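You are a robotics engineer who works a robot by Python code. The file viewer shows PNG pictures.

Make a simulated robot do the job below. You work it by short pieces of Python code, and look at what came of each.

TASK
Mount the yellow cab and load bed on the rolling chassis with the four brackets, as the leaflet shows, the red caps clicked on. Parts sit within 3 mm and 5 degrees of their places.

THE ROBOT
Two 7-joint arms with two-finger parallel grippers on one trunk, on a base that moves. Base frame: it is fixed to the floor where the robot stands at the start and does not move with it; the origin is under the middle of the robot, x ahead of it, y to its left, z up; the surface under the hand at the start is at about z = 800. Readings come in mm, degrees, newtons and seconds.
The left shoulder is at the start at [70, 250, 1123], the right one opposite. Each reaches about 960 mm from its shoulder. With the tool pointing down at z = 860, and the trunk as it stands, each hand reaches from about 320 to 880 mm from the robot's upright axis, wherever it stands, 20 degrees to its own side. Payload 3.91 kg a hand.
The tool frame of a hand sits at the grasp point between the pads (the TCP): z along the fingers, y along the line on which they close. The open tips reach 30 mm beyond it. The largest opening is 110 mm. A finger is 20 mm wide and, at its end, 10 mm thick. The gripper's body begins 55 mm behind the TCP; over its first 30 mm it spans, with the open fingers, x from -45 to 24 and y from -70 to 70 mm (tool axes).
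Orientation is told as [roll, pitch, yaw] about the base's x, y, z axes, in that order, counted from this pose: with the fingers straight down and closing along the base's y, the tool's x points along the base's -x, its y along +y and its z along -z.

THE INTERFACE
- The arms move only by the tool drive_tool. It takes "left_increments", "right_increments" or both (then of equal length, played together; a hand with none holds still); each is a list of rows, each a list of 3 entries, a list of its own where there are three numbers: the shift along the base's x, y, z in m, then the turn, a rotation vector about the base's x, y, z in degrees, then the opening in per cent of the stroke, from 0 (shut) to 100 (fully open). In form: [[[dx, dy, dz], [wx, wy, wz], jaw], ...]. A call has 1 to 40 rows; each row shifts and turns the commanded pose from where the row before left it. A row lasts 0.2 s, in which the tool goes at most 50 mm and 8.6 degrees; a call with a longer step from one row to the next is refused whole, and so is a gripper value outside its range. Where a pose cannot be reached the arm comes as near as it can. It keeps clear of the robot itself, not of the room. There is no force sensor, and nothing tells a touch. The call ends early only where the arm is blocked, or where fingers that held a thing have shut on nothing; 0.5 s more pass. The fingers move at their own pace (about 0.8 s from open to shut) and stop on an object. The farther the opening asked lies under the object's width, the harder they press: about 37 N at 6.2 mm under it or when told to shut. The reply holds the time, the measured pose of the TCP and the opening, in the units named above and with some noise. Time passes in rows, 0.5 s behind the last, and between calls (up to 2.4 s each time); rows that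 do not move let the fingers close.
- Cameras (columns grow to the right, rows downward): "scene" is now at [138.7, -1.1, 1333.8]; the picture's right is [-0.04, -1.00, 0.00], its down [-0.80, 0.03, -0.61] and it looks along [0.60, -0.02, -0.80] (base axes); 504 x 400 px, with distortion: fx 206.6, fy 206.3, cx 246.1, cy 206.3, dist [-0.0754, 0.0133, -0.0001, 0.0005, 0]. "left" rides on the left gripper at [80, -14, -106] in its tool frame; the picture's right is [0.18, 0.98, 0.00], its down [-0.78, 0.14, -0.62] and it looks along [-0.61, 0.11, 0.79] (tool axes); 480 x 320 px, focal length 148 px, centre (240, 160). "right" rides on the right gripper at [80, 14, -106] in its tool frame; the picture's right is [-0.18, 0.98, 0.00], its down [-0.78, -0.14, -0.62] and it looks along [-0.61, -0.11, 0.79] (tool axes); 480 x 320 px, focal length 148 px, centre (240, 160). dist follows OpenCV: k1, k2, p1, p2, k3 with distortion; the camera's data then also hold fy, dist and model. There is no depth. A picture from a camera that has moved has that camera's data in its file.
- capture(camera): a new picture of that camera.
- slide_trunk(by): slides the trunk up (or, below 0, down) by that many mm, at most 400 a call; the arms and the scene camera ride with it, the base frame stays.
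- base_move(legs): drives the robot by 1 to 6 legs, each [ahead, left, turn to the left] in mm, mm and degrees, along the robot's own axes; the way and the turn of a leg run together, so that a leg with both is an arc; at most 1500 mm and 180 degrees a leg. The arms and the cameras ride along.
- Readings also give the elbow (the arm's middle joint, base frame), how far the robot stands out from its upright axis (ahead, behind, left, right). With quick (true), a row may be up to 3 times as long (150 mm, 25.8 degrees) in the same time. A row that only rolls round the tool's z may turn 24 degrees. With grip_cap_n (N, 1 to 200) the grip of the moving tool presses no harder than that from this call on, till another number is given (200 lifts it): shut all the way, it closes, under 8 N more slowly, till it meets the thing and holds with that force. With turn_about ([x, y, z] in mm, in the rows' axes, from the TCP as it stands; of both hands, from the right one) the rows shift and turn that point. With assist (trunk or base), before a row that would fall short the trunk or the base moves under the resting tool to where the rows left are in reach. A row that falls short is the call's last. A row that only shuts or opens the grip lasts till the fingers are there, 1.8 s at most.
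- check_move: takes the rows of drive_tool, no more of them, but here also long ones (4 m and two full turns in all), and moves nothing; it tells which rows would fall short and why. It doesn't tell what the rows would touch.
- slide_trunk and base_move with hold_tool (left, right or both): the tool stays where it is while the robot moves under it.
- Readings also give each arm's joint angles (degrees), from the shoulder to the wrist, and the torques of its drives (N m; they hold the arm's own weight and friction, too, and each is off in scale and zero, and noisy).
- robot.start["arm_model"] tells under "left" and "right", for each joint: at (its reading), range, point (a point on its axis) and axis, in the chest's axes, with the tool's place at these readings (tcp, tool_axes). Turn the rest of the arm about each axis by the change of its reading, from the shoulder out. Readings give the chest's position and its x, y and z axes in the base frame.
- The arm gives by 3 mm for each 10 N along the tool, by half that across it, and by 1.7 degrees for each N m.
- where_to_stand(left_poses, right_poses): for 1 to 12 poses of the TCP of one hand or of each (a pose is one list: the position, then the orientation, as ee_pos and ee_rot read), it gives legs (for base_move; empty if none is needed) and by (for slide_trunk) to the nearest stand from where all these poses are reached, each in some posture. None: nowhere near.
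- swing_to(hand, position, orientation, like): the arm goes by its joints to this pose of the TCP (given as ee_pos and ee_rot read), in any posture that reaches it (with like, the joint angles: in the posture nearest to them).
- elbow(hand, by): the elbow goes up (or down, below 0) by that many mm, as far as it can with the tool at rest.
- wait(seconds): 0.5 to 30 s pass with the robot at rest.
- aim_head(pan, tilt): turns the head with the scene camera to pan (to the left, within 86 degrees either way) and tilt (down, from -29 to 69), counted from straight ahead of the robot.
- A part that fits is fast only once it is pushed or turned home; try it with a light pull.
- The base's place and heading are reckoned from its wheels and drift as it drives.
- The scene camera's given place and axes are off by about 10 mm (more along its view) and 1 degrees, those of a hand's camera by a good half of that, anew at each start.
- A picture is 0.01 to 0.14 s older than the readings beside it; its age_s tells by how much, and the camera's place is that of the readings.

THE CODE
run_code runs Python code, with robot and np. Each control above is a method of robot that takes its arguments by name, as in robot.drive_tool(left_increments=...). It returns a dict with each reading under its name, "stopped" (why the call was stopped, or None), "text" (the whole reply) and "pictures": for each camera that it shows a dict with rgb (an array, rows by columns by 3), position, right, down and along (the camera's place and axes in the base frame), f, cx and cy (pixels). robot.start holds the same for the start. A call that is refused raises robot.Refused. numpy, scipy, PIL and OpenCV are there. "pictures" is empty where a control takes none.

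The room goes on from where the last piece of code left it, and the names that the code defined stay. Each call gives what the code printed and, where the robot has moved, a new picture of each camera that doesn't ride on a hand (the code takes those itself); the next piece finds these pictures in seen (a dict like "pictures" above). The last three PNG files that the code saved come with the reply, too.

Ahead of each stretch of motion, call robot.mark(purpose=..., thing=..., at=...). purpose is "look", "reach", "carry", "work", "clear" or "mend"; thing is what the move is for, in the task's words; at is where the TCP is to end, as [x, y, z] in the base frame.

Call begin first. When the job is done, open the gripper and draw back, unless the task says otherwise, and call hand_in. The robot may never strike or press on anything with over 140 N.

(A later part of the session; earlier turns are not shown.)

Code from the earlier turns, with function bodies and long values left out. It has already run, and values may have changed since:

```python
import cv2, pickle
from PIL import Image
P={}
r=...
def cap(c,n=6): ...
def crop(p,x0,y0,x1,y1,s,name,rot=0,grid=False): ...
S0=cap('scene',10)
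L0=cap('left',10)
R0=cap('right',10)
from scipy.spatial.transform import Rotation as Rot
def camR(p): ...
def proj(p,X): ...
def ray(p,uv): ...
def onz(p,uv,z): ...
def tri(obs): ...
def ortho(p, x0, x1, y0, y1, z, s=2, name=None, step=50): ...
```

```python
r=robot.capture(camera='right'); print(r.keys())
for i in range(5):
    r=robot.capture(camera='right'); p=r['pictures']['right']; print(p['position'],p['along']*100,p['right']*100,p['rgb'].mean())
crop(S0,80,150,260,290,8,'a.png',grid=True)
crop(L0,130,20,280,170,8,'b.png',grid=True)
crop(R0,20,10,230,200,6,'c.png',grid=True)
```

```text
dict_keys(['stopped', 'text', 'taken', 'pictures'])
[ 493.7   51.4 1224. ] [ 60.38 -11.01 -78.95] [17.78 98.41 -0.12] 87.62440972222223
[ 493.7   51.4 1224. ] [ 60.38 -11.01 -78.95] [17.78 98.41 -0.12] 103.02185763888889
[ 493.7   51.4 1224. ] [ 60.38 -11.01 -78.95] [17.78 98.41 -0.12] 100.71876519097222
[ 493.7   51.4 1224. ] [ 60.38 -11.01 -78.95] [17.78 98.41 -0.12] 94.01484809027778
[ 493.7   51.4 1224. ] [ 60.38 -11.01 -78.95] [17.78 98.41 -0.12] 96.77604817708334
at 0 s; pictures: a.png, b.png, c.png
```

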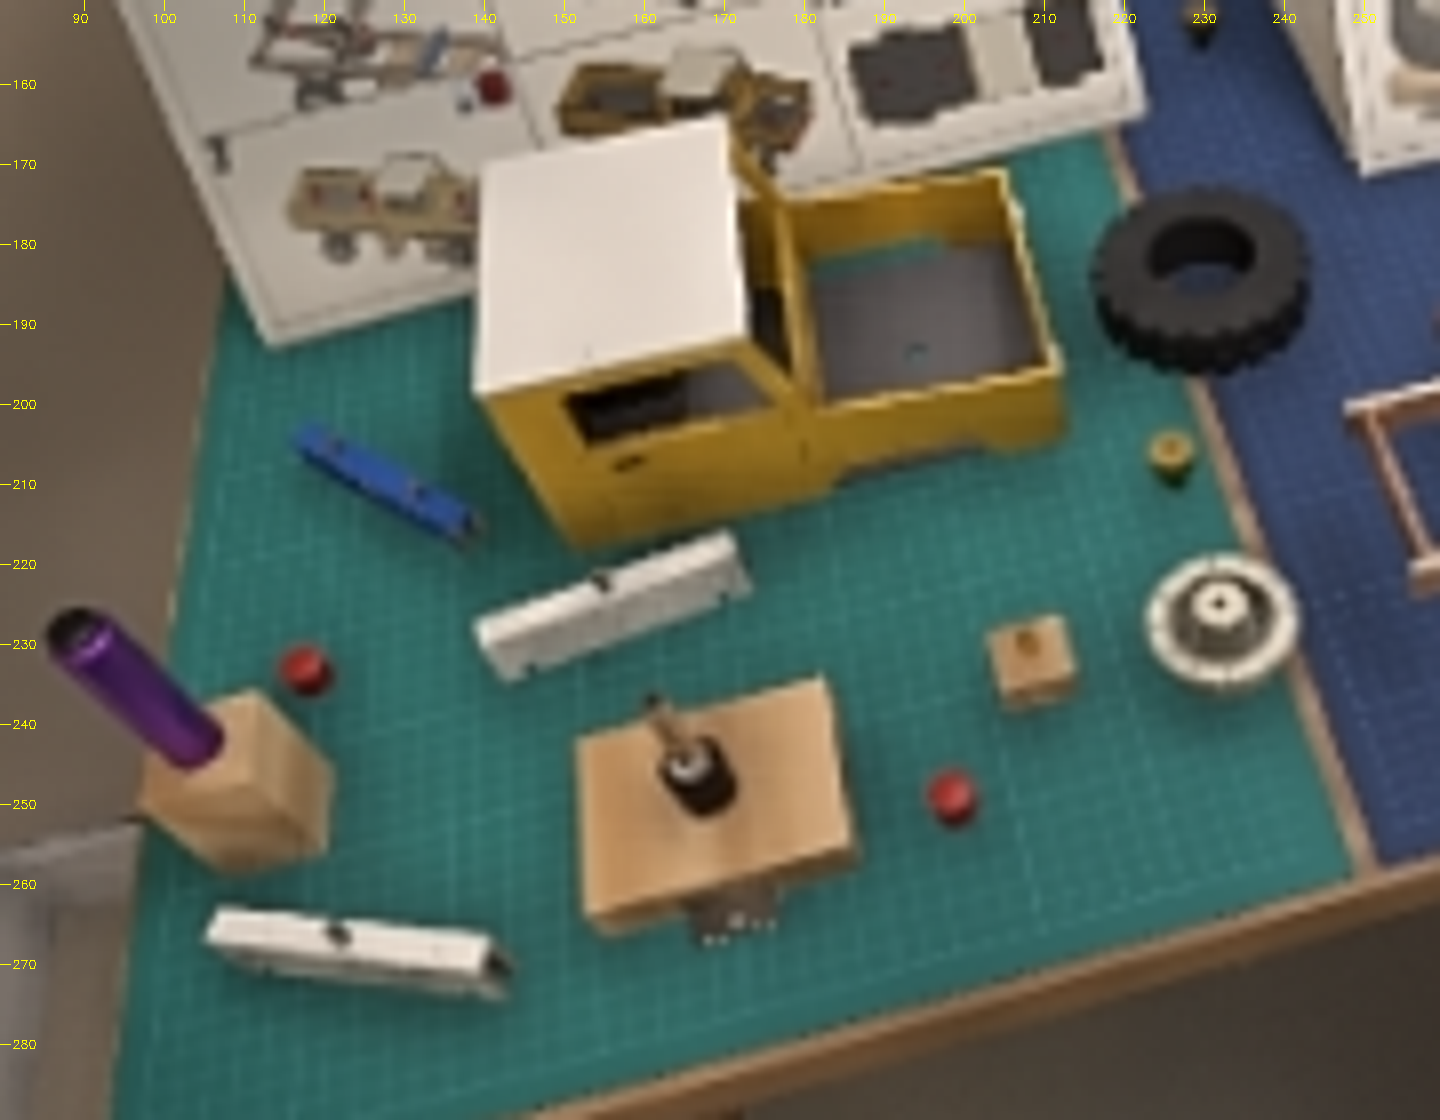

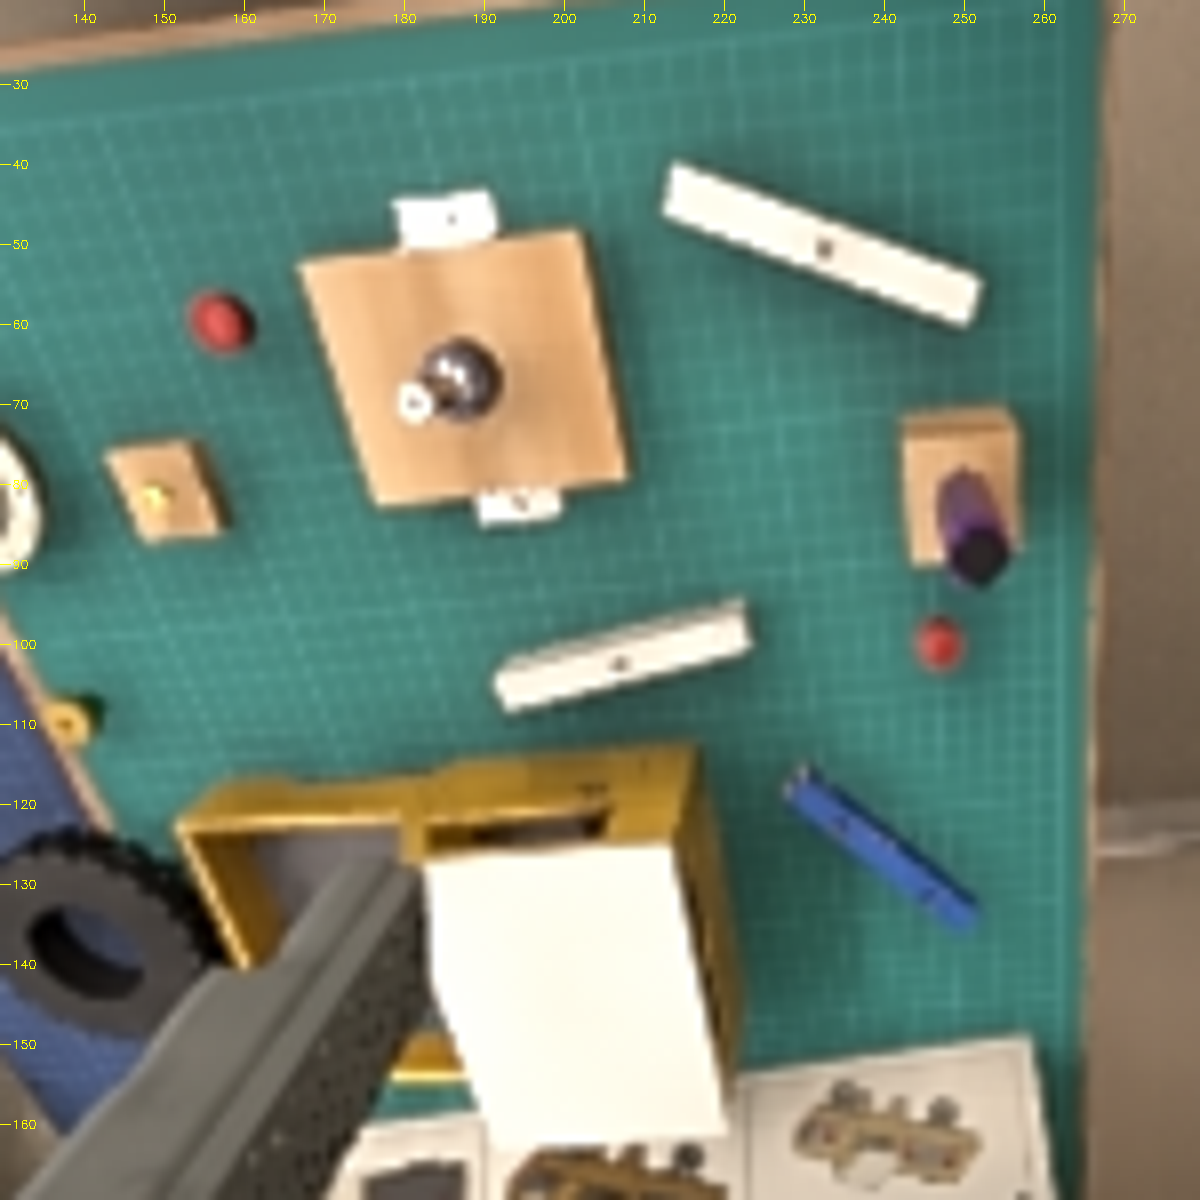

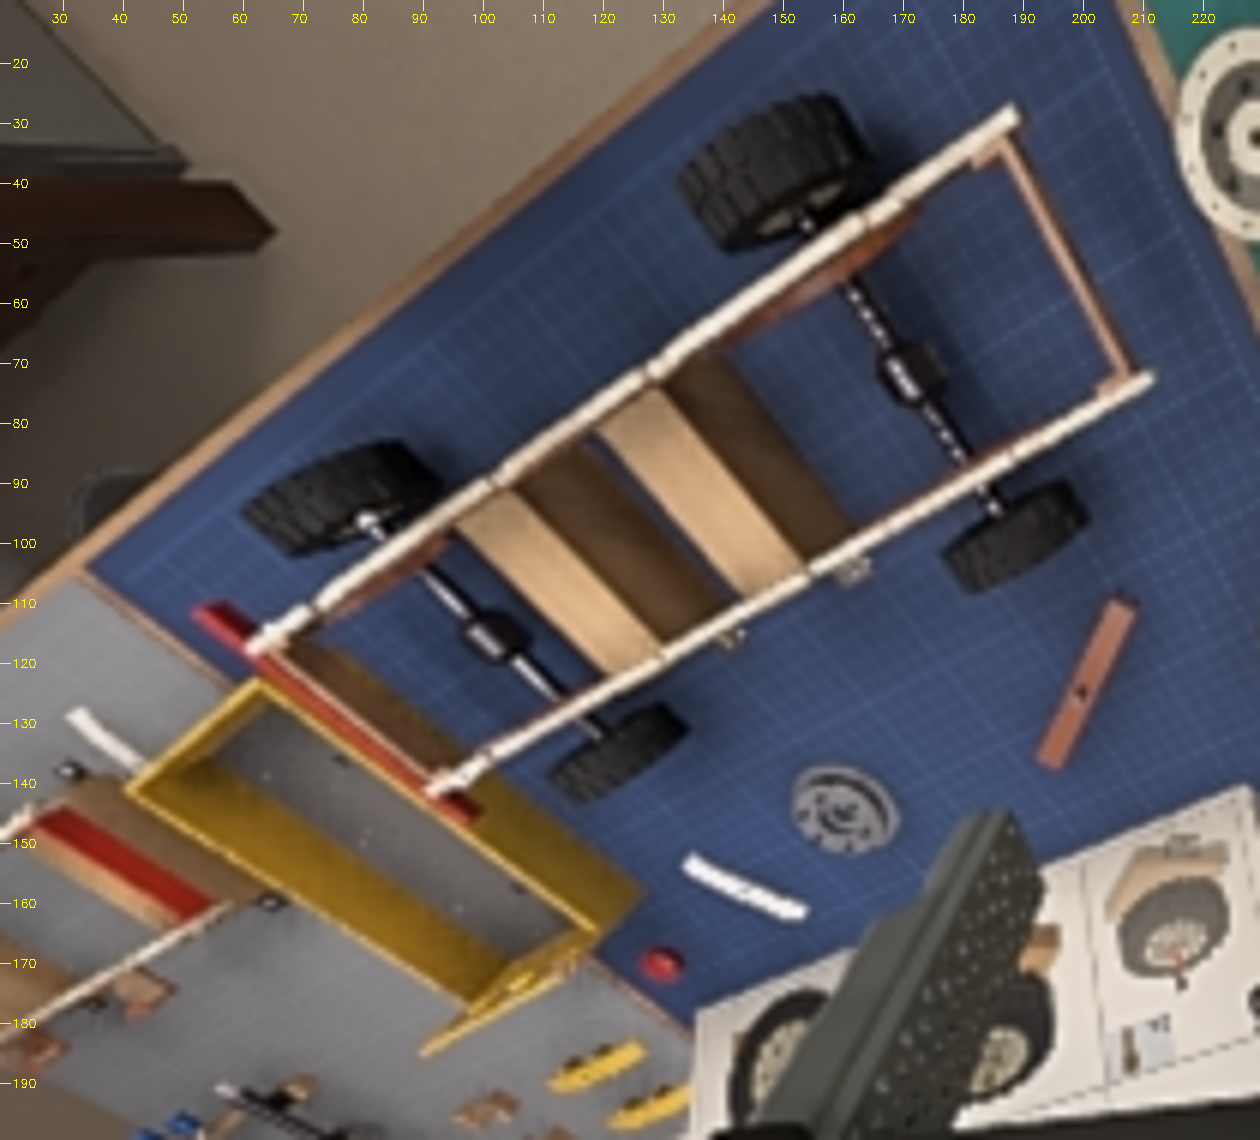

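```python
def c2(x,y,x0,y0,s): return np.array([x0+x/s-.5,y0+y/s-.5])
pts={'rear_near':[(S0,c2(188,708,230,120,7)),(R0,c2(1015,113,20,10,6))],
'rear_far':[(S0,c2(130,568,230,120,7)),(R0,c2(1152,376,20,10,6))],
'front_near':[(S0,c2(1003,494,230,120,7)),(R0,c2(250,648,20,10,6))],
'front_far':[(S0,c2(902,382,230,120,7)),(R0,c2(428,793,20,10,6))],
'brownpost':[(S0,c2(277,432,230,120,7)),(R0,c2(1080,693,20,10,6))],
'cap3':[(S0,c2(805,272,230,120,7)),(R0,c2(661,964,20,10,6))],
'matcorner':[(S0,c2(1225,640,230,120,7)),(R0,c2(84,568,20,10,6))],
'bed_tl_near':[(S0,c2(1050,505,230,120,7)),(R0,c2(258,683,20,10,6))],
'bed_tl_far':[(S0,c2(832,282,230,120,7)),(R0,c2(596,930,20,10,6))],
'bed_head_top_r':[(S0,c2(1028,187,230,120,7)),(R0,c2(420,1053,20,10,6))],
'roof_rn':[(S0,c2(474,395,80,150,8)),(L0,c2(672,845,130,20,8)),(R0,c2(1161,106,0,0,3))],
'roof_fn':[(S0,c2(748,335,80,150,8)),(L0,c2(426,860,130,20,8)),(R0,c2(975,189,0,0,3))],
'roof_rf':[(S0,c2(482,166,80,150,8)),(L0,c2(727,1135,130,20,8)),(R0,c2(1138,315,0,0,3))],
'hood_fn':[(S0,c2(1058,367,80,150,8)),(L0,c2(178,826,130,20,8)),(R0,c2(796,246,0,0,3))],
'cap1':[(S0,c2(306,670,80,150,8)),(L0,c2(939,643,130,20,8))],
'cap2':[(S0,c2(952,798,80,150,8)),(L0,c2(222,322,130,20,8))],
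'screwdriver':[(S0,c2(76,628,80,150,8)),(L0,c2(978,558,130,20,8))],
'leaf_bl':[(S0,c2(272,347,80,150,8)),(L0,c2(1030,1036,130,20,8)),(R0,c2(1232,243,0,0,3))],
}
for k,v in pts.items(): print(k,*tri(v))
for z in range(900,1150,50): print(z,onz(S0,c2(230,317,0,0,3),z))
print(robot.where_to_stand(left_poses=[[550,375,833,0,0,60],[535,-250,920,0,0,15],[490,255,840,0,0,-65],[350,315,840,0,0,85],[490,-70,930,0,0,15],[600,230,880,0,0,15],[550,-300,1040,0,0,15],[402,120,833,0,0,15]],right_poses=[[660,-103,833,0,0,-41],[560,-340,920,0,0,15],[740,-470,870,0,0,110],[510,-170,1000,0,0,15],[790,-430,833,0,0,0]])['text'])
```

```text
rear_near [452.47 -40.96 852.84] [array([-0.5,  0.2]), array([-0.7,  0.4])]
rear_far [529.51 -21.11 846.67] [array([-0.5,  0.2]), array([-0.7,  0.3])]
front_near [ 555.81 -426.09  854.88] [array([ 0.7, -0.7]), array([ 1. , -0.8])]
front_far [ 631.92 -407.55  853.64] [array([ 0.8, -0.9]), array([ 1.1, -1. ])]
brownpost [ 665.48 -107.65  789.74] [array([ 0.4, -0.3]), array([ 0.5, -0.3])]
cap3 [ 795.97 -440.69  787.01] [array([ 0.8, -1.1]), array([ 0.9, -1.2])]
matcorner [ 520.   -565.76  781.65] [array([ 0.5, -0.5]), array([ 0.7, -0.5])]
bed_tl_near [ 575.71 -475.6   824.51] [array([ 0.9, -1. ]), array([ 1.3, -1.1])]
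bed_tl_far [ 741.56 -422.37  823.4 ] [array([ 0.6, -0.7]), array([ 0.7, -0.8])]
bed_head_top_r [ 780.4  -537.77  861.7 ] [array([ 0.9, -1.5]), array([ 1.3, -1.6])]
roof_rn [521.14 292.55 891.45] [array([-0.9, -2.4]), array([ 1.2, -0.4]), array([-4.4, -1.7])]
roof_fn [547.99 201.74 882.68] [array([-1.3, -0.9]), array([ 0.4, -0.3]), array([-2.6, -0. ])]
roof_rf [644.05 324.01 892.43] [array([-0.8, -2.9]), array([ 1., -1.]), array([-3.3, -1.7])]
hood_fn [570.7   92.73 836.68] [array([-0.6, -1.7]), array([ 0.9, -1.5]), array([-1.5,  0.3])]
cap1 [461.86 377.92 795.33] [array([ 0.7, -1. ]), array([ 0.7, -0.9])]
cap2 [400.31 120.33 802.62] [array([ 0.7, -1.5]), array([ 0.8, -1.6])]
screwdriver [405.74 372.65 915.7 ] [array([ 0.7, -0.8]), array([ 0.7, -0.9])]
leaf_bl [638.45 461.89 792.8 ] [array([-1. , -2.3]), array([ 0.8, -0.3]), array([-3.8, -1.5])]
900 [1092.05  758.24  900.  ]
950 [982.17 670.72 950.  ]
1000 [ 872.29  583.2  1000.  ]
1050 [ 762.4   495.68 1050.  ]
1100 [ 652.52  408.15 1100.  ]
legs: [[150.0, -225.0, 0.0]]
by: 100.0
at 0 s; pictures: scene
```

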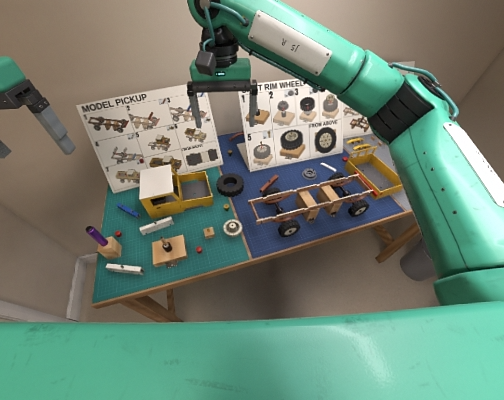

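```python
AM=robot.start['arm_model']
R_DOWN=np.diag([-1.,1,-1])
def rpy2R(rpy): return Rot.from_euler('xyz',rpy,degrees=True).as_matrix()@R_DOWN
def R2rpy(R): return Rot.from_matrix(R@R_DOWN.T).as_euler('xyz',degrees=True)
def fk(h,q):
    m=AM[h]; R=np.eye(3); t=np.zeros(3); pts=[];axs=[]
    for i in range(7):
        a=np.array(m['axis'][i]); a=a/np.linalg.norm(a); p=np.array(m['point'][i])
        pts.append(R@p+t); axs.append(R@a)
        Ri=Rot.from_rotvec(a*np.radians(q[i]-m['at'][i])).as_matrix()
        t=t+R@(p-Ri@p); R=R@Ri
    return R@np.array(m['tcp'])+t, R@np.array(m['tool_axes']).T, np.array(pts), np.array(axs)
def ik(h,pos,R,q0,it=150):
    q=np.array(q0,float); rg=np.array(AM[h]['range'])
    for k in range(it):
        p,Rc,pts,axs=fk(h,q)
        e=np.r_[pos-p,200*Rot.from_matrix(R@Rc.T).as_rotvec()]
        J=np.vstack([np.cross(axs,p-pts).T,200*axs.T])
        Ji=J.T@np.linalg.inv(J@J.T+400*np.eye(6))
        n=(q-rg.mean(1))/(rg[:,1]-rg[:,0])*2
        dq=Ji@e-(np.eye(7)-np.linalg.pinv(J)@J)@(n**5)*0.1
        dq=np.degrees(dq); dq*=min(1,10/np.abs(dq).max())
        q=np.clip(q+dq,rg[:,0],rg[:,1])
        if np.abs(dq).max()<0.02: break
    return q,np.linalg.norm(e)
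LP={'blue':[550,375,820,0,0,60],'n2':[548,-245,900,0,0,15],'w1':[490,255,830,0,0,-65],'w2':[350,315,830,0,0,85],'n4':[503,-80,900,0,0,15],'cab':[600,210,850,0,0,-75],'cabp':[560,-300,900,0,0,-75],'cab2':[600,210,850,0,0,105],'cabp2':[560,-300,900,0,0,105],'cap2':[402,120,820,0,0,15]}
RP={'brown':[660,-103,820,0,0,-41],'n1':[575,-350,890,0,0,15],'bed':[740,-470,850,0,0,110],'bedp':[520,-150,930,0,0,15],'cap3':[790,-435,820,0,0,0]}
for st in [(0,0,0,1121),(110,-175,15,1171),(110,-175,0,1171),(120,-200,0,1201)]:
    print('stand',st); Rb=Rot.from_euler('z',st[2],degrees=True).as_matrix(); c=np.array([st[0],st[1],st[3]])
    for h,D in (('left',LP),('right',RP)):
        for k,v in D.items():
            q,e=ik(h,Rb.T@(np.array(v[:3])-c),Rb.T@rpy2R(v[3:]),AM[h]['at']); print('  ',h,k,q.round(0),round(e,1),(Rb@fk(h,q)[2][3]+c).round(0))
```

```text
stand (0, 0, 0, 1121)
   left blue [ 73.  63. -85. 103.  80. -82. 100.] 0.0 [ 257.  595. 1065.]
   left n2 [ 88. -17. -93.  59.  90. -87.  91.] 0.0 [ 441.  109. 1109.]
   left w1 [ 77.  56. -91. 117.  79. -83.  -3.] 0.0 [ 300.  569. 1071.]
   left w2 [ 57.  76. -76. 139.  72. -84. 148.] 0.0 [ 164.  632. 1065.]
   left n4 [ 93.   8. -98.  96.  92. -82. 102.] 0.0 [ 464.  285. 1139.]
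   left cab [ 83.  42. -93.  97.  84. -83. -20.] 0.0 [ 375.  501. 1087.]
   left cabp [ 86. -23. -90.  41.  86. -89.  -6.] 70.8 [ 425.   74. 1098.]
   left cab2 [ 79.  42. -87.  97.  82. -87. 160.] 0.0 [ 372.  501. 1065.]
   left cabp2 [ 84. -23. -87.  41.  83. -90. 172.] 70.4 [ 425.   74. 1090.]
   left cap2 [ 79.  39. -98. 128.  74. -83. 105.] 0.0 [ 381.  487. 1058.]
   right brown [ 84.  23. -98.  78. -93.  79. -83.] 0.0 [ 439. -392. 1080.]
   right n1 [  88.   59.  -94.  101.  -92.   85. -153.] 0.0 [ 290. -584. 1114.]
   right bed [  84.   43.  -92.   52.  -90.   82. -172.] 378.6 [ 370. -510. 1087.]
   right bedp [  97.   40.  -99.  112.  -87.   84. -124.] 0.0 [ 384. -493. 1157.]
   right cap3 [  81.   28.  -90.   30.  -90.   81. -172.] 23.1 [ 423. -424. 1066.]
stand (110, -175, 15, 1171)
   left blue [ 66.  62. -82.  94.  78. -78.  77.] 0.0 [ 200.  464. 1092.]
   left n2 [ 86.  -7. -98.  94.  85. -82. 102.] 0.0 [ 507.  120. 1141.]
   left w1 [ 65.  63. -85. 116.  73. -80. -27.] 0.0 [ 194.  465. 1093.]
   left w2 [ 48.  86. -75. 129.  70. -71. 116.] 0.0 [  41.  476. 1147.]
   left n4 [  88.   18. -101.  118.   83.  -81.  101.] 0.0 [ 456.  282. 1153.]
   left cab [ 76.  47. -90. 100.  78. -81. -36.] 0.0 [ 304.  425. 1102.]
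   left cabp [ 84. -15. -97.  85.  85. -84.  10.] 0.0 [ 507.   64. 1132.]
   left cab2 [ 71.  47. -84. 100.  76. -85. 143.] 0.0 [ 299.  422. 1080.]
   left cabp2 [ 117.  -23. -126.   85.  129.  -49.  172.] 39.5 [ 469.    1. 1329.]
   left cap2 [ 63.  56. -92. 134.  62. -83.  80.] 0.0 [ 234.  446. 1061.]
   right brown [  79.   26.  -99.   97. -102.   77.  -51.] 0.0 [ 627. -462. 1096.]
   right n1 [  75.   68.  -90.  132. -104.   83. -115.] 0.0 [ 492. -708. 1127.]
   right bed [  89.   69. -108.  101.  -95.   71. -172.] 244.3 [ 488. -714. 1161.]
   right bedp [  92.   32. -102.  127.  -94.   80.  -85.] 0.0 [ 627. -499. 1183.]
   right cap3 [  72.   60.  -89.   90.  -99.   75. -135.] 0.0 [ 524. -674. 1106.]
stand (110, -175, 0, 1171)
   left blue [ 52.  86. -75. 104.  82. -69.  79.] 0.0 [ 219.  471. 1146.]
   left n2 [  87.    9. -100.  106.   85.  -81.  112.] 0.0 [ 573.  120. 1149.]
   left w1 [ 50.  86. -76. 125.  73. -71. -24.] 0.0 [ 216.  471. 1146.]
   left w2 [ 43. 109. -86. 135.  69. -52. 119.] 0.0 [ 101.  458. 1255.]
   left n4 [  85.   35. -100.  129.   79.  -83.  110.] 0.0 [ 513.  287. 1140.]
   left cab [ 66.  70. -82. 112.  77. -80. -32.] 0.0 [ 320.  442. 1112.]
   left cabp [ 87.   2. -99.  97.  86. -82.  21.] 0.0 [ 575.   66. 1146.]
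   left cab2 [ 61.  69. -76. 112.  76. -81. 147.] 0.0 [ 317.  441. 1100.]
   left cabp2 [ 127.  -22. -140.   97.  145.  -35.  172.] 12.9 [ 475.  -90. 1383.]
   left cap2 [ 46.  75. -81. 143.  56. -79.  85.] 0.0 [ 265.  455. 1090.]
   right brown [  79.    6. -101.   83.  -99.   77.  -61.] 0.0 [ 568. -452. 1095.]
   right n1 [  85.   46.  -99.  121. -100.   81. -119.] 0.0 [ 468. -699. 1143.]
   right bed [  88.   45. -107.   89.  -91.   71. -172.] 258.1 [ 470. -698. 1157.]
   right bedp [  94.   15. -102.  116.  -91.   78.  -94.] 0.0 [ 567. -509. 1197.]
   right cap3 [  78.   37.  -96.   75.  -96.   76. -140.] 0.0 [ 502. -649. 1103.]
stand (120, -200, 0, 1201)
   left blue [ 48.  86. -75. 100.  82. -64.  76.] 0.0 [ 225.  446. 1174.]
   left n2 [  82.   13. -100.  109.   79.  -82.  112.] 0.0 [ 576.  120. 1148.]
   left w1 [ 45.  87. -76. 122.  71. -66. -27.] 0.0 [ 216.  447. 1179.]
   left w2 [ 38. 108. -87. 130.  68. -45. 117.] 0.0 [ 121.  435. 1286.]
   left n4 [ 78.  40. -99. 130.  73. -84. 108.] 0.0 [ 500.  288. 1136.]
   left cab [ 60.  72. -80. 110.  75. -76. -36.] 0.0 [ 311.  423. 1134.]
   left cabp [  83.    5. -100.  101.   81.  -81.   22.] 0.0 [ 583.   65. 1152.]
   left cab2 [ 54.  71. -73. 110.  74. -78. 144.] 0.0 [ 307.  422. 1123.]
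   left cabp2 [  39.   -5.  -56.  101.   35. -115.  172.] 42.6 [447.  -2. 902.]
   left cap2 [ 37.  79. -78. 141.  52. -74.  82.] 0.0 [ 249.  437. 1127.]
   right brown [  76.    3. -101.   79. -102.   76.  -60.] 0.0 [ 574. -452. 1101.]
   right n1 [  82.   42. -101.  120. -104.   79. -115.] 0.0 [ 493. -704. 1153.]
   right bed [  88.   42. -112.   90.  -92.   66. -172.] 244.2 [ 494. -707. 1186.]
   right bedp [  90.   11. -103.  113.  -95.   78.  -92.] 0.0 [ 583. -506. 1201.]
   right cap3 [  76.   34.  -96.   75.  -98.   74. -137.] 0.0 [ 517. -661. 1117.]
at 0 s; pictures: none, as the robot has not moved
```

```python
T15=Rot.from_euler('z',-15,degrees=True).as_matrix()
for uv,z in [((1135,785),0),((545,962),0),((545,962),100),((545,962),200),((400,900),700)]:
    X=onz(S0,c2(*uv,0,0,3),z); print(uv,X,T15@X)
for z in (100,200,300,400): print(onz(L0,c2(550,55,0,0,3),z))
```

```text
(1135, 785) [ 638.9 -938.5    0. ] [  374.23 -1071.88     0.  ]
(545, 962) [330.6 368.8   0. ] [414.79 270.66   0.  ]
(545, 962) [316.21 341.06 100.  ] [393.71 247.6  100.  ]
(545, 962) [301.82 313.33 200.  ] [372.64 224.54 200.  ]
(400, 900) [286.87 326.65 700.  ] [361.64 241.28 700.  ]
[270.93 -19.15 100.  ]
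[276.29  10.61 200.  ]
[281.65  40.36 300.  ]
[287.01  70.12 400.  ]
at 0 s; pictures: none, as the robot has not moved
```

```python
robot.mark(purpose='reach',thing='brown bracket',at=[650,6,1119])
r=robot.base_move(legs=[[83,-189,15.2]])
print(r['text']); last=r
S1=cap('scene',8); L1=cap('left',10); R1=cap('right',10)
crop(S1,0,40,504,330,3,'a.png',grid=True)
crop(L1,0,0,360,220,4,'b.png',grid=True)
crop(R1,0,0,480,220,3,'c.png',grid=True)
```

```text
t: 2.2
left_ee_pos: [415.4, 267.6, 1174.9]
left_ee_rot: [-0.1, 0.1, 15.4]
left_width: 109.9
left_joint angles: [116.6, 68.3, -79.3, 118.3, 117.5, -115.3, 57.3]
left_joint torques: [14.34, -6.75, 7.94, -3.31, 0.26, -0.1, -0.08]
left_elbow: [154.4, 471.4, 1203.2]
right_ee_pos: [651.3, 9.1, 1119.0]
right_ee_rot: [0.0, 0.0, 15.4]
right_width: 110.1
right_joint angles: [96.5, 9.0, -70.2, 82.9, -85.9, 111.4, -104.2]
right_joint torques: [26.93, -0.57, 7.41, -3.03, -0.03, -0.04, 0.11]
right_elbow: [634.1, -337.5, 1176.0]
trunk travel left (down, up): [-558.0, 382.0]
robot x, y, heading: [106.9, -180.9, 15.6]
stands out: [621.0, 290.0, 693.0, 369.0]
chest position: [111.3, -174.8, 1122.3]
chest axes: [[0.964, 0.2659, -0.0036], [-0.2659, 0.964, -0.0017], [0.003, 0.0026, 1.0]]
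head pan, tilt: [-2.2, 52.5]
at 2 s; pictures: scene, a.png, b.png, c.png
```

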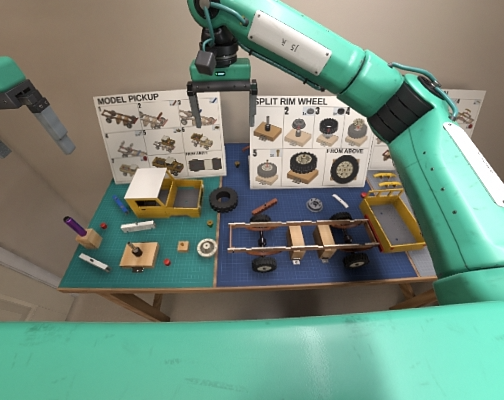

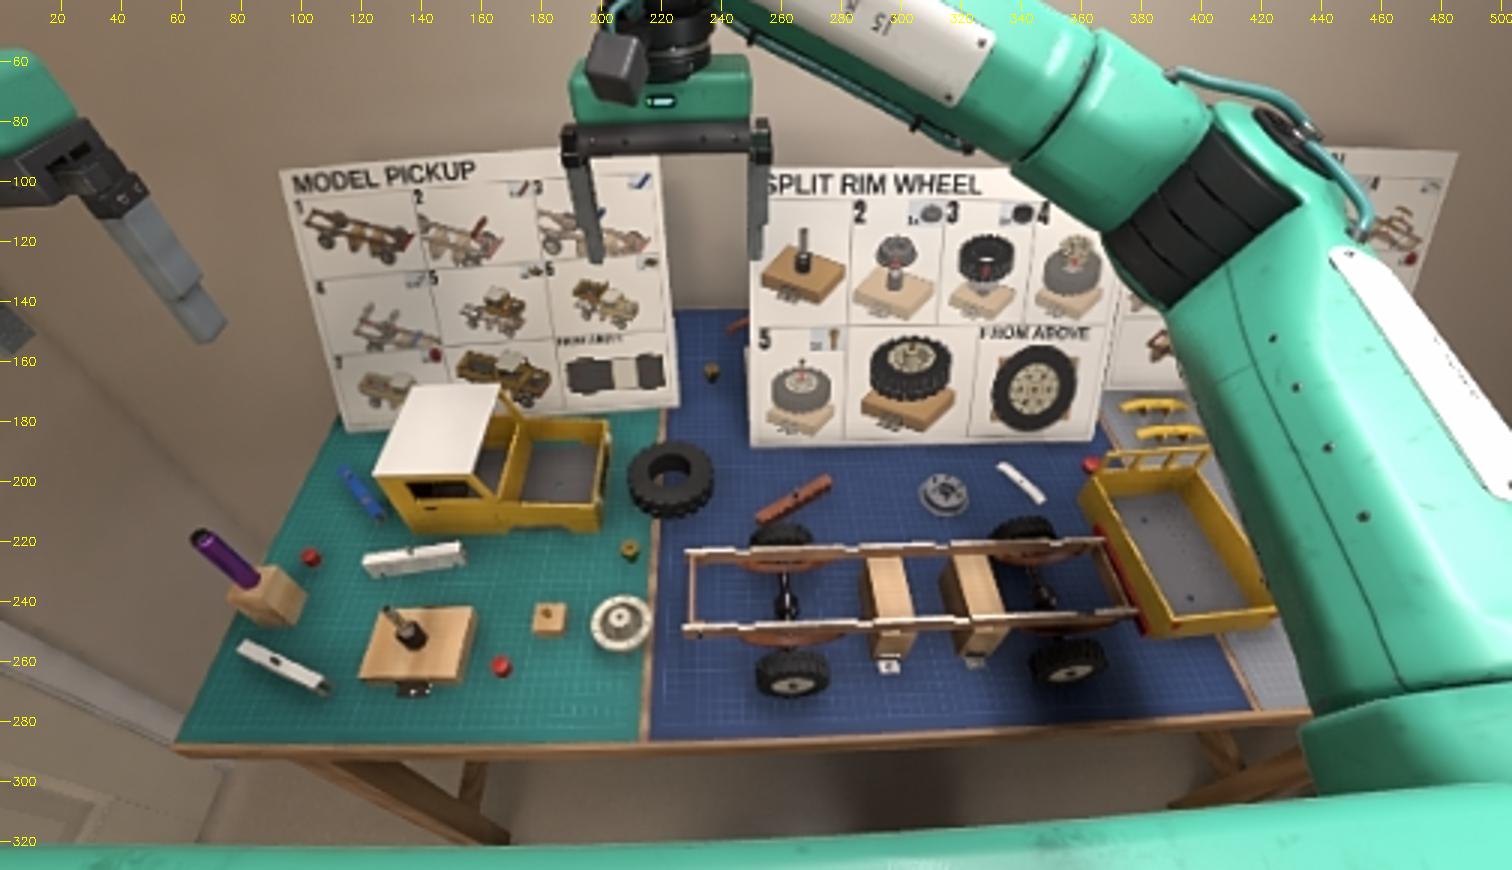

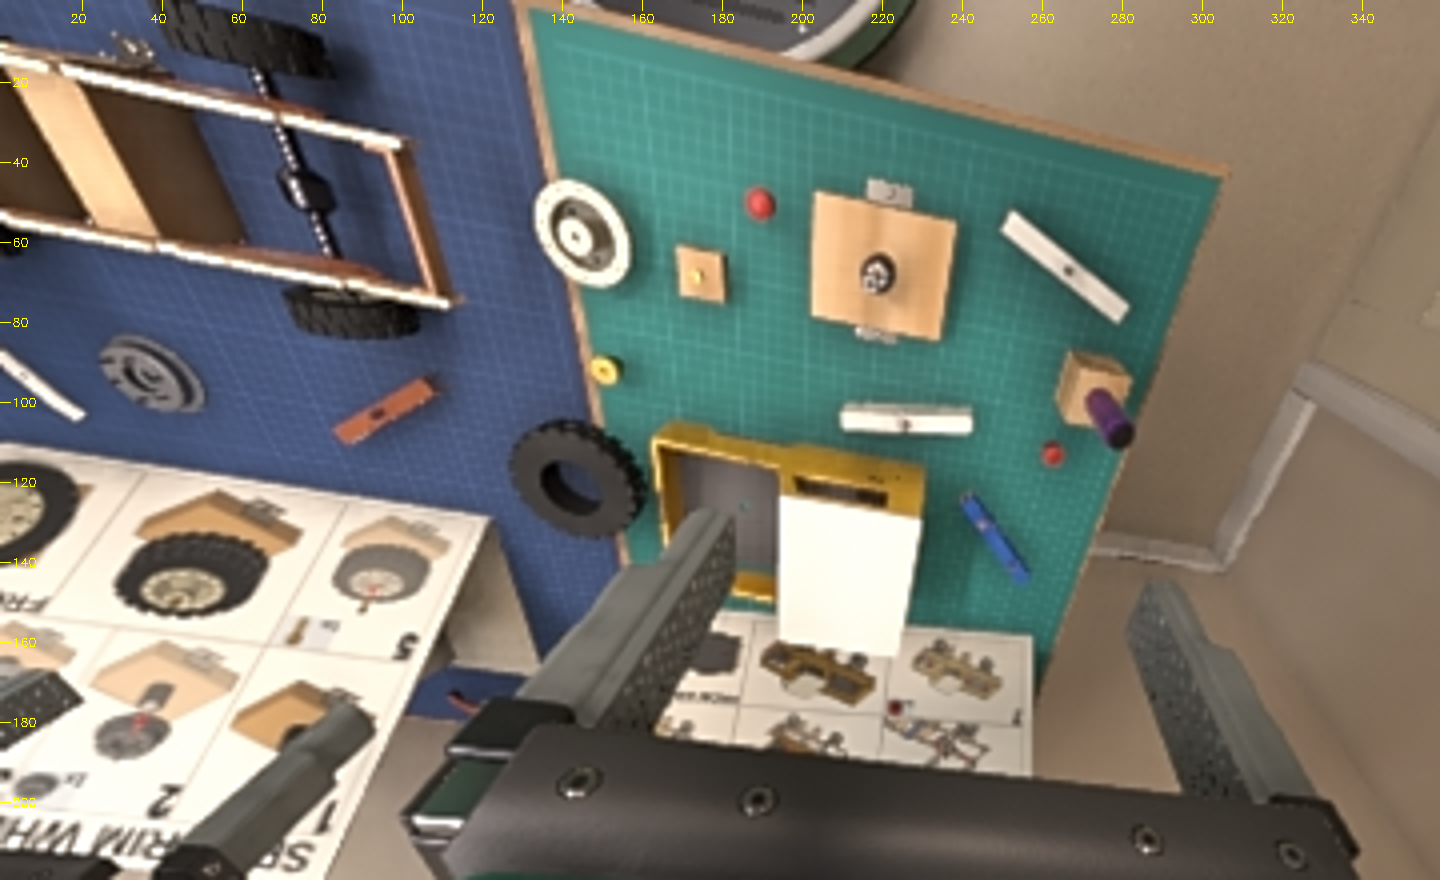

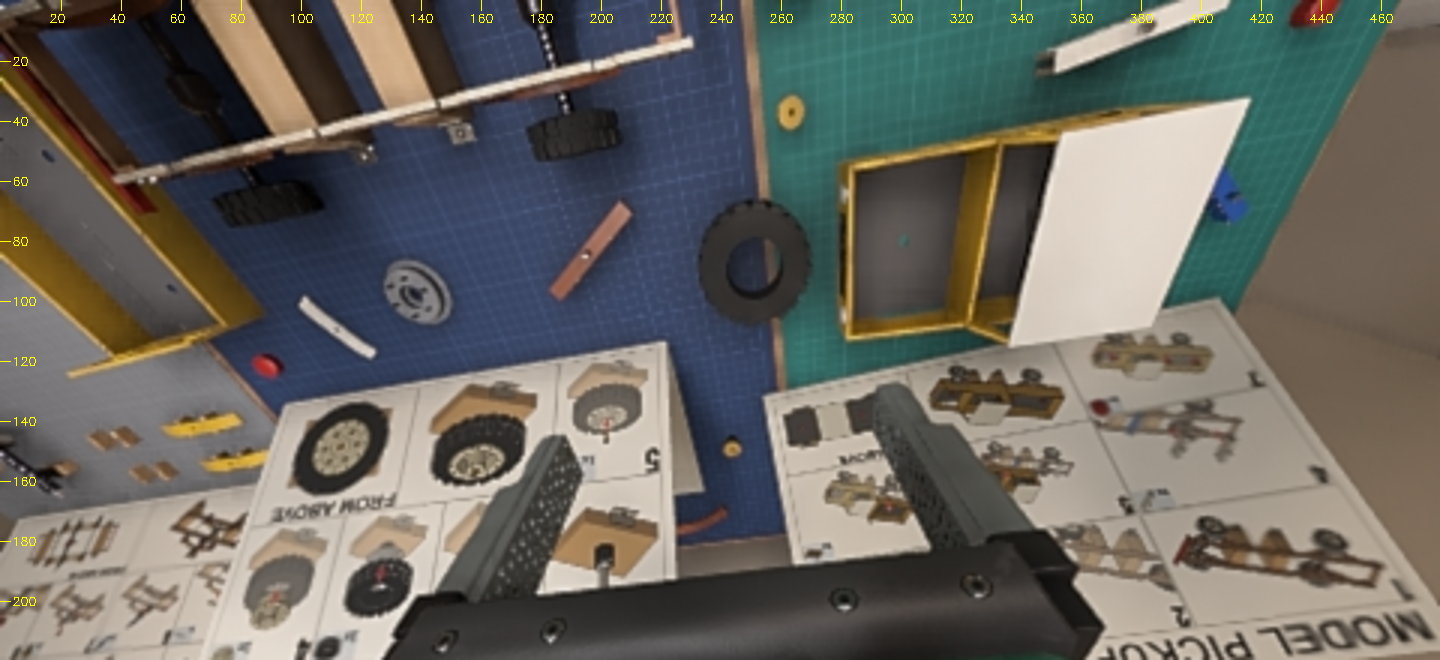

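```python
TH=15.2
B2W=Rot.from_euler('z',-TH,degrees=True).as_matrix()
def toW(p):
    q=dict(p)
    for k in ('position','right','down','along'): q[k]=B2W@np.asarray(p[k],float)
    return q
IM={}
for n in ('S0','L0','R0','S1','L1','R1'): IM[n]=toW(globals()[n])
ortho(IM['R1'],450,800,-450,150,790,2.5,'a.png')
ortho(IM['L1'],330,700,-300,320,790,2.5,'b.png')
ortho(IM['R0'],330,750,-450,150,790,2.5,'c.png');
```

```text
at 2 s; pictures: a.png, b.png, c.png
```

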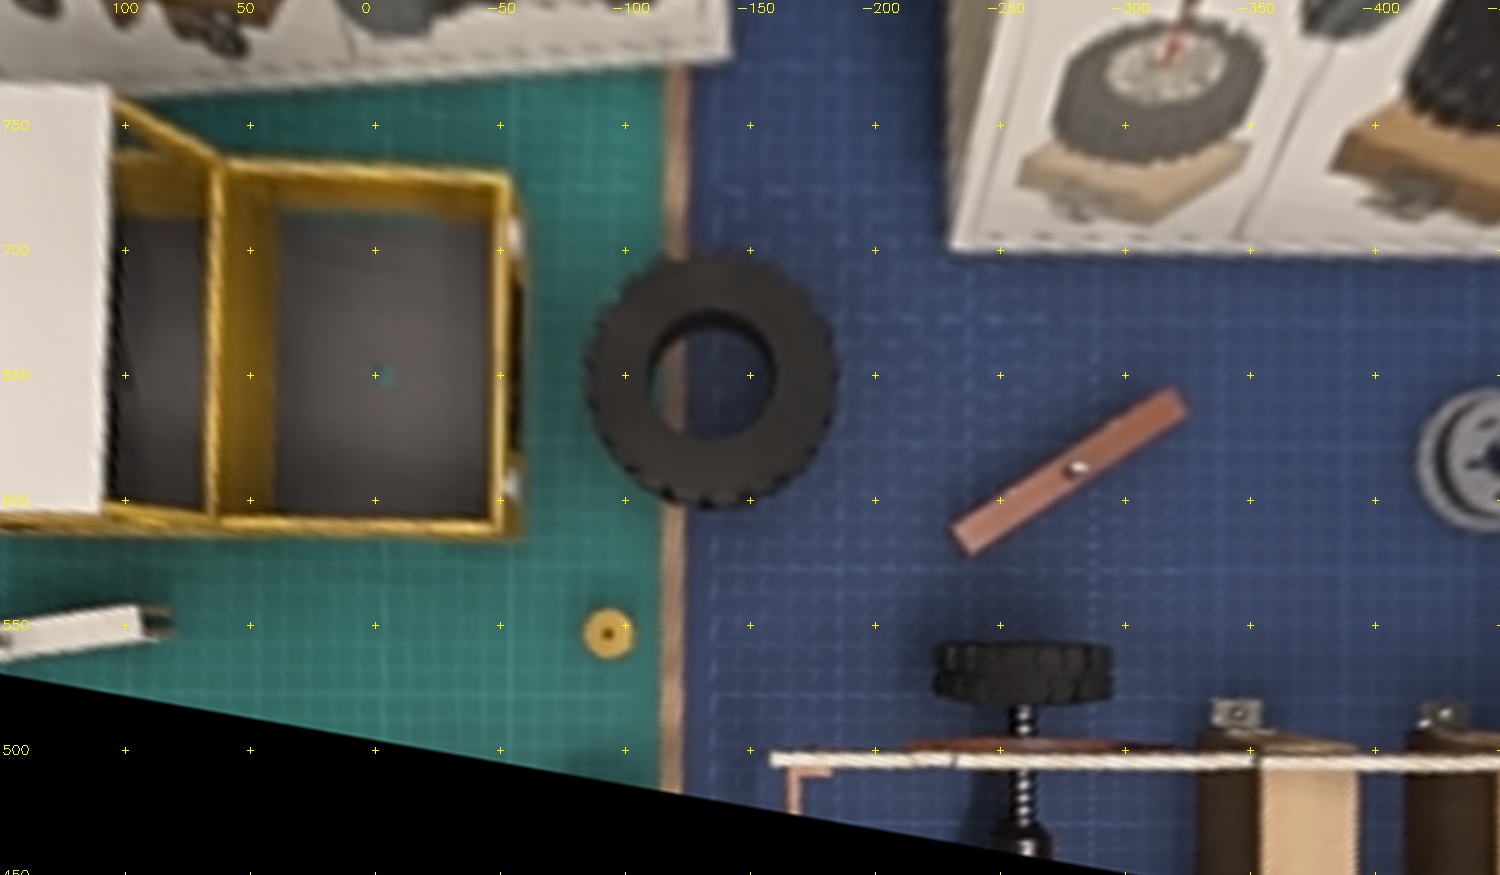

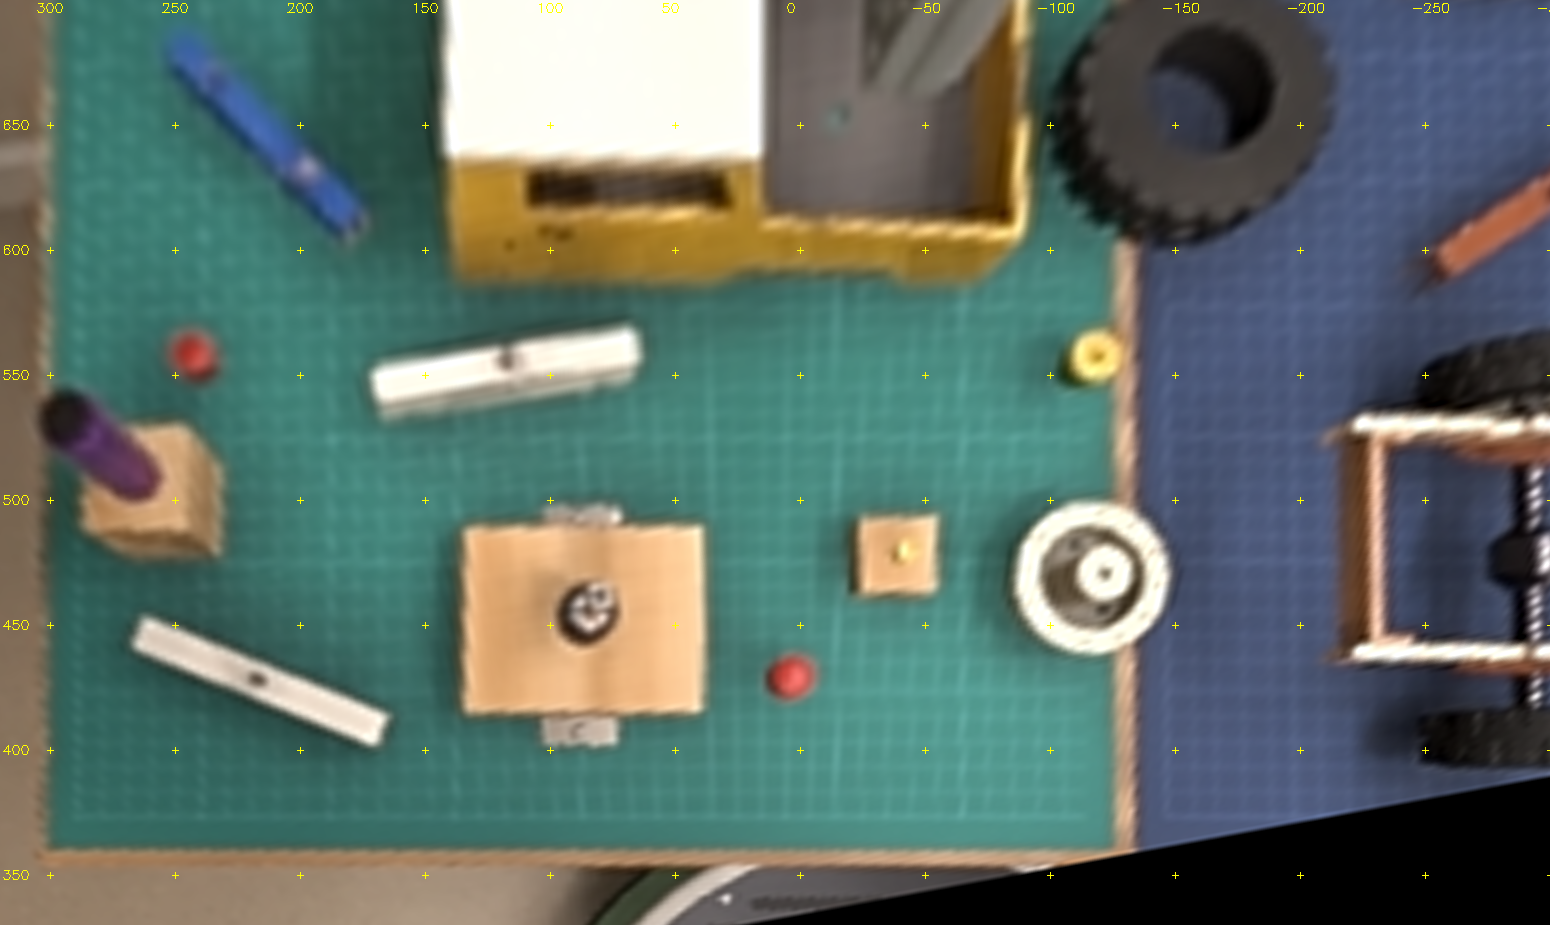

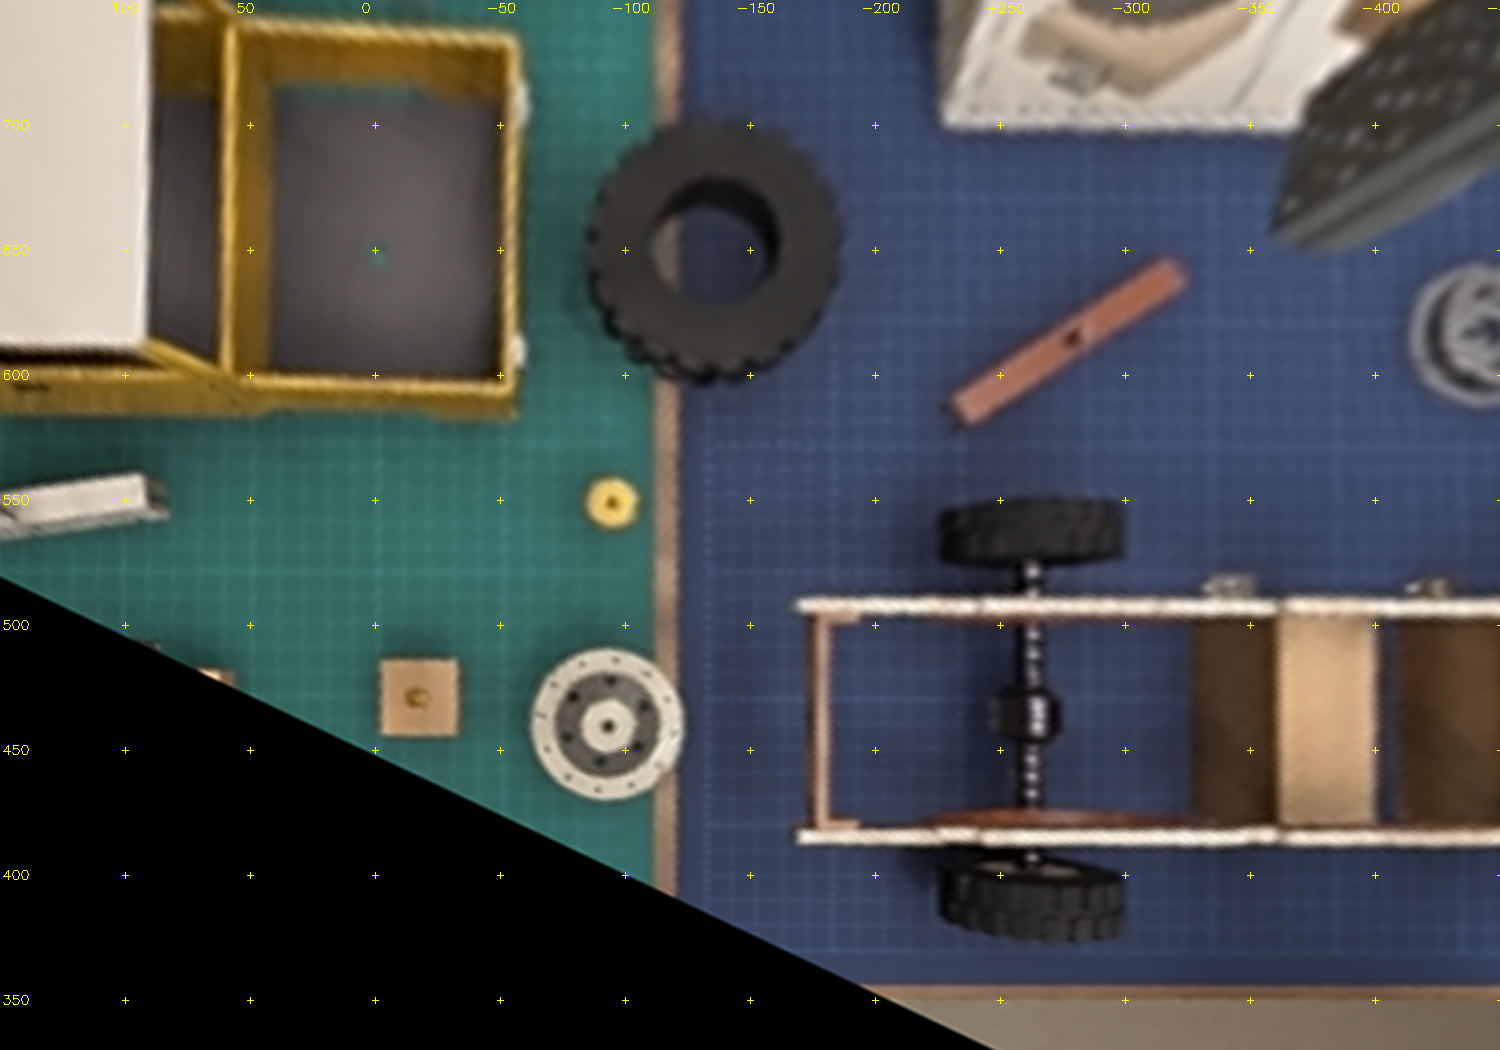

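```python
def Rz(a): return Rot.from_euler('z',a,degrees=True).as_matrix()
def RW(yaw,pitch=0,roll=0): return Rot.from_euler('xyz',[roll,pitch,yaw],degrees=True).as_matrix()@R_DOWN
def meas(h,r=None):
    r=r or last
    return B2W@np.array(r[h+'_ee_pos'],float), B2W@rpy2R(r[h+'_ee_rot'])
CMD={h:[*meas(h),100.] for h in ('left','right')}
def mark(purpose,thing,at): robot.mark(purpose=purpose,thing=thing,at=[round(float(v),1) for v in B2W.T@np.array(at,float)])
def plan(h,wps,v=45.,w=8.,blend=40.,n=None,ease=True):
    # wps: list of (pos, yaw or R or None, opening mm or None)
    Ps=[CMD[h][0]];Rs=[CMD[h][1]];Js=[CMD[h][2]]
    for p,R,j in wps:
        Ps.append(np.array(p,float)); Rs.append(Rs[-1] if R is None else (RW(R) if np.isscalar(R) else R)); Js.append(Js[-1] if j is None else min(100,j/1.1))
    rv=[np.zeros(3)]; T=[0]
    for i in range(1,len(Ps)):
        d=Rot.from_matrix(Rs[i]@Rs[i-1].T).as_rotvec(degrees=True)
        T.append(T[-1]+max(np.linalg.norm(Ps[i]-Ps[i-1])/v,np.linalg.norm(d)/w,1e-3))
    T=np.array(T); Ps=np.array(Ps)
    from scipy.spatial.transform import Slerp
    sl=Slerp(T,Rot.from_matrix(np.array(Rs)))
    b=(blend/v*1.5 if len(wps)>1 else 1.5) if ease else 1e-3   # box filter: rounds corners, eases in and out
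    b=min(b,2.5)
    N=max(int(np.ceil(T[-1]+b-1e-2)),1,n or 1)
    out=[]
    for k in range(1,N+1):
        t=k/N*(T[-1]+b); ts=np.clip(t-np.linspace(0,b,21),0,T[-1])
        if k==N: ts[:]=T[-1]
        p=np.array([np.interp(ts,T,Ps[:,i]).mean() for i in range(3)])
        out.append((p,sl(ts).mean().as_matrix(),float(np.interp(ts,T,Js).mean())))
    return out
def rows_of(h,path):
    p0,R0_,_=CMD[h]; rows=[]
    for p,R,j in path:
        rows.append([(B2W.T@(p-p0)/1000).tolist(),(B2W.T@Rot.from_matrix(R@R0_.T).as_rotvec(degrees=True)).tolist(),float(np.clip(j,0,100))]); p0,R0_=p,R
    return rows
LOG=[]
def show(h):
    p,R=meas(h); print(h,'t',last['t'],'pos',p,'rpy',R2rpy(R),'err',p-CMD[h][0],'w',last[h+'_width'],'\n   q',last[h+'_joint angles'],'tau',last[h+'_joint torques'],'stopped',last['stopped'])
def run(paths,**kw):
    global last
    N=max(len(p) for p in paths.values())
    a={}
    for h,p in paths.items(): a[h+'_increments']=rows_of(h,p+[p[-1]]*(N-len(p)))
    last=robot.drive_tool(**a,**kw); LOG.append({k:v for k,v in last.items() if k!='pictures'})
    for h,p in paths.items():
        CMD[h]=list(p[-1]); show(h)
        if last['stopped']: CMD[h][0],CMD[h][1]=meas(h)
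    if last['stopped']: print(last['text'])
    return last
def go(h,wps,cap_n=None,**kw):
    return run({h:plan(h,wps,**kw)},**({'grip_cap_n':cap_n} if cap_n else {}))
def chk(h,wps,**kw):
    print(robot.check_move(**{h+'_increments':rows_of(h,plan(h,wps,**kw))})['text'])
def snap(c,name,n=8):
    p=toW(cap(c,n)); p['cam']=c
    if c!='scene': p['tcp']=meas(c); p['cmd']=(CMD[c][0].copy(),CMD[c][1].copy()); p['w']=last[c+'_width']
    IM[name]=p; return p
print(CMD)
mark('reach','brown bracket',[612,-277,824])
go('right',[([605,-245,1000],-30,70)])
print(last['text'])
p=snap('right','R2'); crop(p,0,0,480,240,3,'a.png',grid=True); ortho(p,400,750,-600,0,792,2.5,'b.png');
```

```text
{'left': [array([ 471.03,  149.33, 1174.9 ]), array([[-1., -0., -0.],
       [-0.,  1., -0.],
       [ 0., -0., -1.]]), 100.0], 'right': [array([ 630.9 , -161.98, 1119.  ]), array([[-1., -0.,  0.],
       [-0.,  1.,  0.],
       [ 0.,  0., -1.]]), 100.0]}
right t 4.6 pos [ 602.33 -245.41 1000.2 ] rpy [ -0.2  -0.1 -29.8] err [-2.67 -0.41  0.2 ] w 70.0 
   q [95.4, 25.3, -86.3, 102.0, -84.2, 95.0, -72.9] tau [25.11, -2.12, 7.22, -4.25, -0.01, 0.02, -0.08] stopped None
t: 4.6
left_ee_pos: [415.5, 267.3, 1175.0]
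left_ee_rot: [-0.1, 0.1, 15.4]
left_width: 109.9
left_joint angles: [116.5, 68.4, -79.3, 118.4, 117.4, -115.2, 57.2]
left_joint torques: [14.64, -7.32, 7.72, -3.33, 0.2, -0.05, 0.03]
left_elbow: [152.6, 473.7, 1200.0]
right_ee_pos: [645.6, -78.9, 1000.2]
right_ee_rot: [-0.2, -0.1, -14.6]
right_width: 70.0
right_joint angles: [95.4, 25.3, -86.3, 102.0, -84.2, 95.0, -72.9]
right_joint torques: [25.11, -2.12, 7.22, -4.25, -0.01, 0.02, -0.08]
right_elbow: [636.7, -449.7, 1162.2]
right joints allow a turn about the tool's z of: [250.0, -90.0]
trunk travel left (down, up): [-558.0, 382.0]
robot x, y, heading: [106.9, -180.8, 15.6]
stands out: [593.0, 290.0, 692.0, 468.0]
chest position: [111.0, -175.5, 1123.3]
chest axes: [[0.964, 0.266, -0.0035], [-0.266, 0.964, -0.001], [0.0031, 0.0019, 1.0]]
head pan, tilt: [-2.2, 52.5]
at 5 s; pictures: scene, a.png, b.png
```

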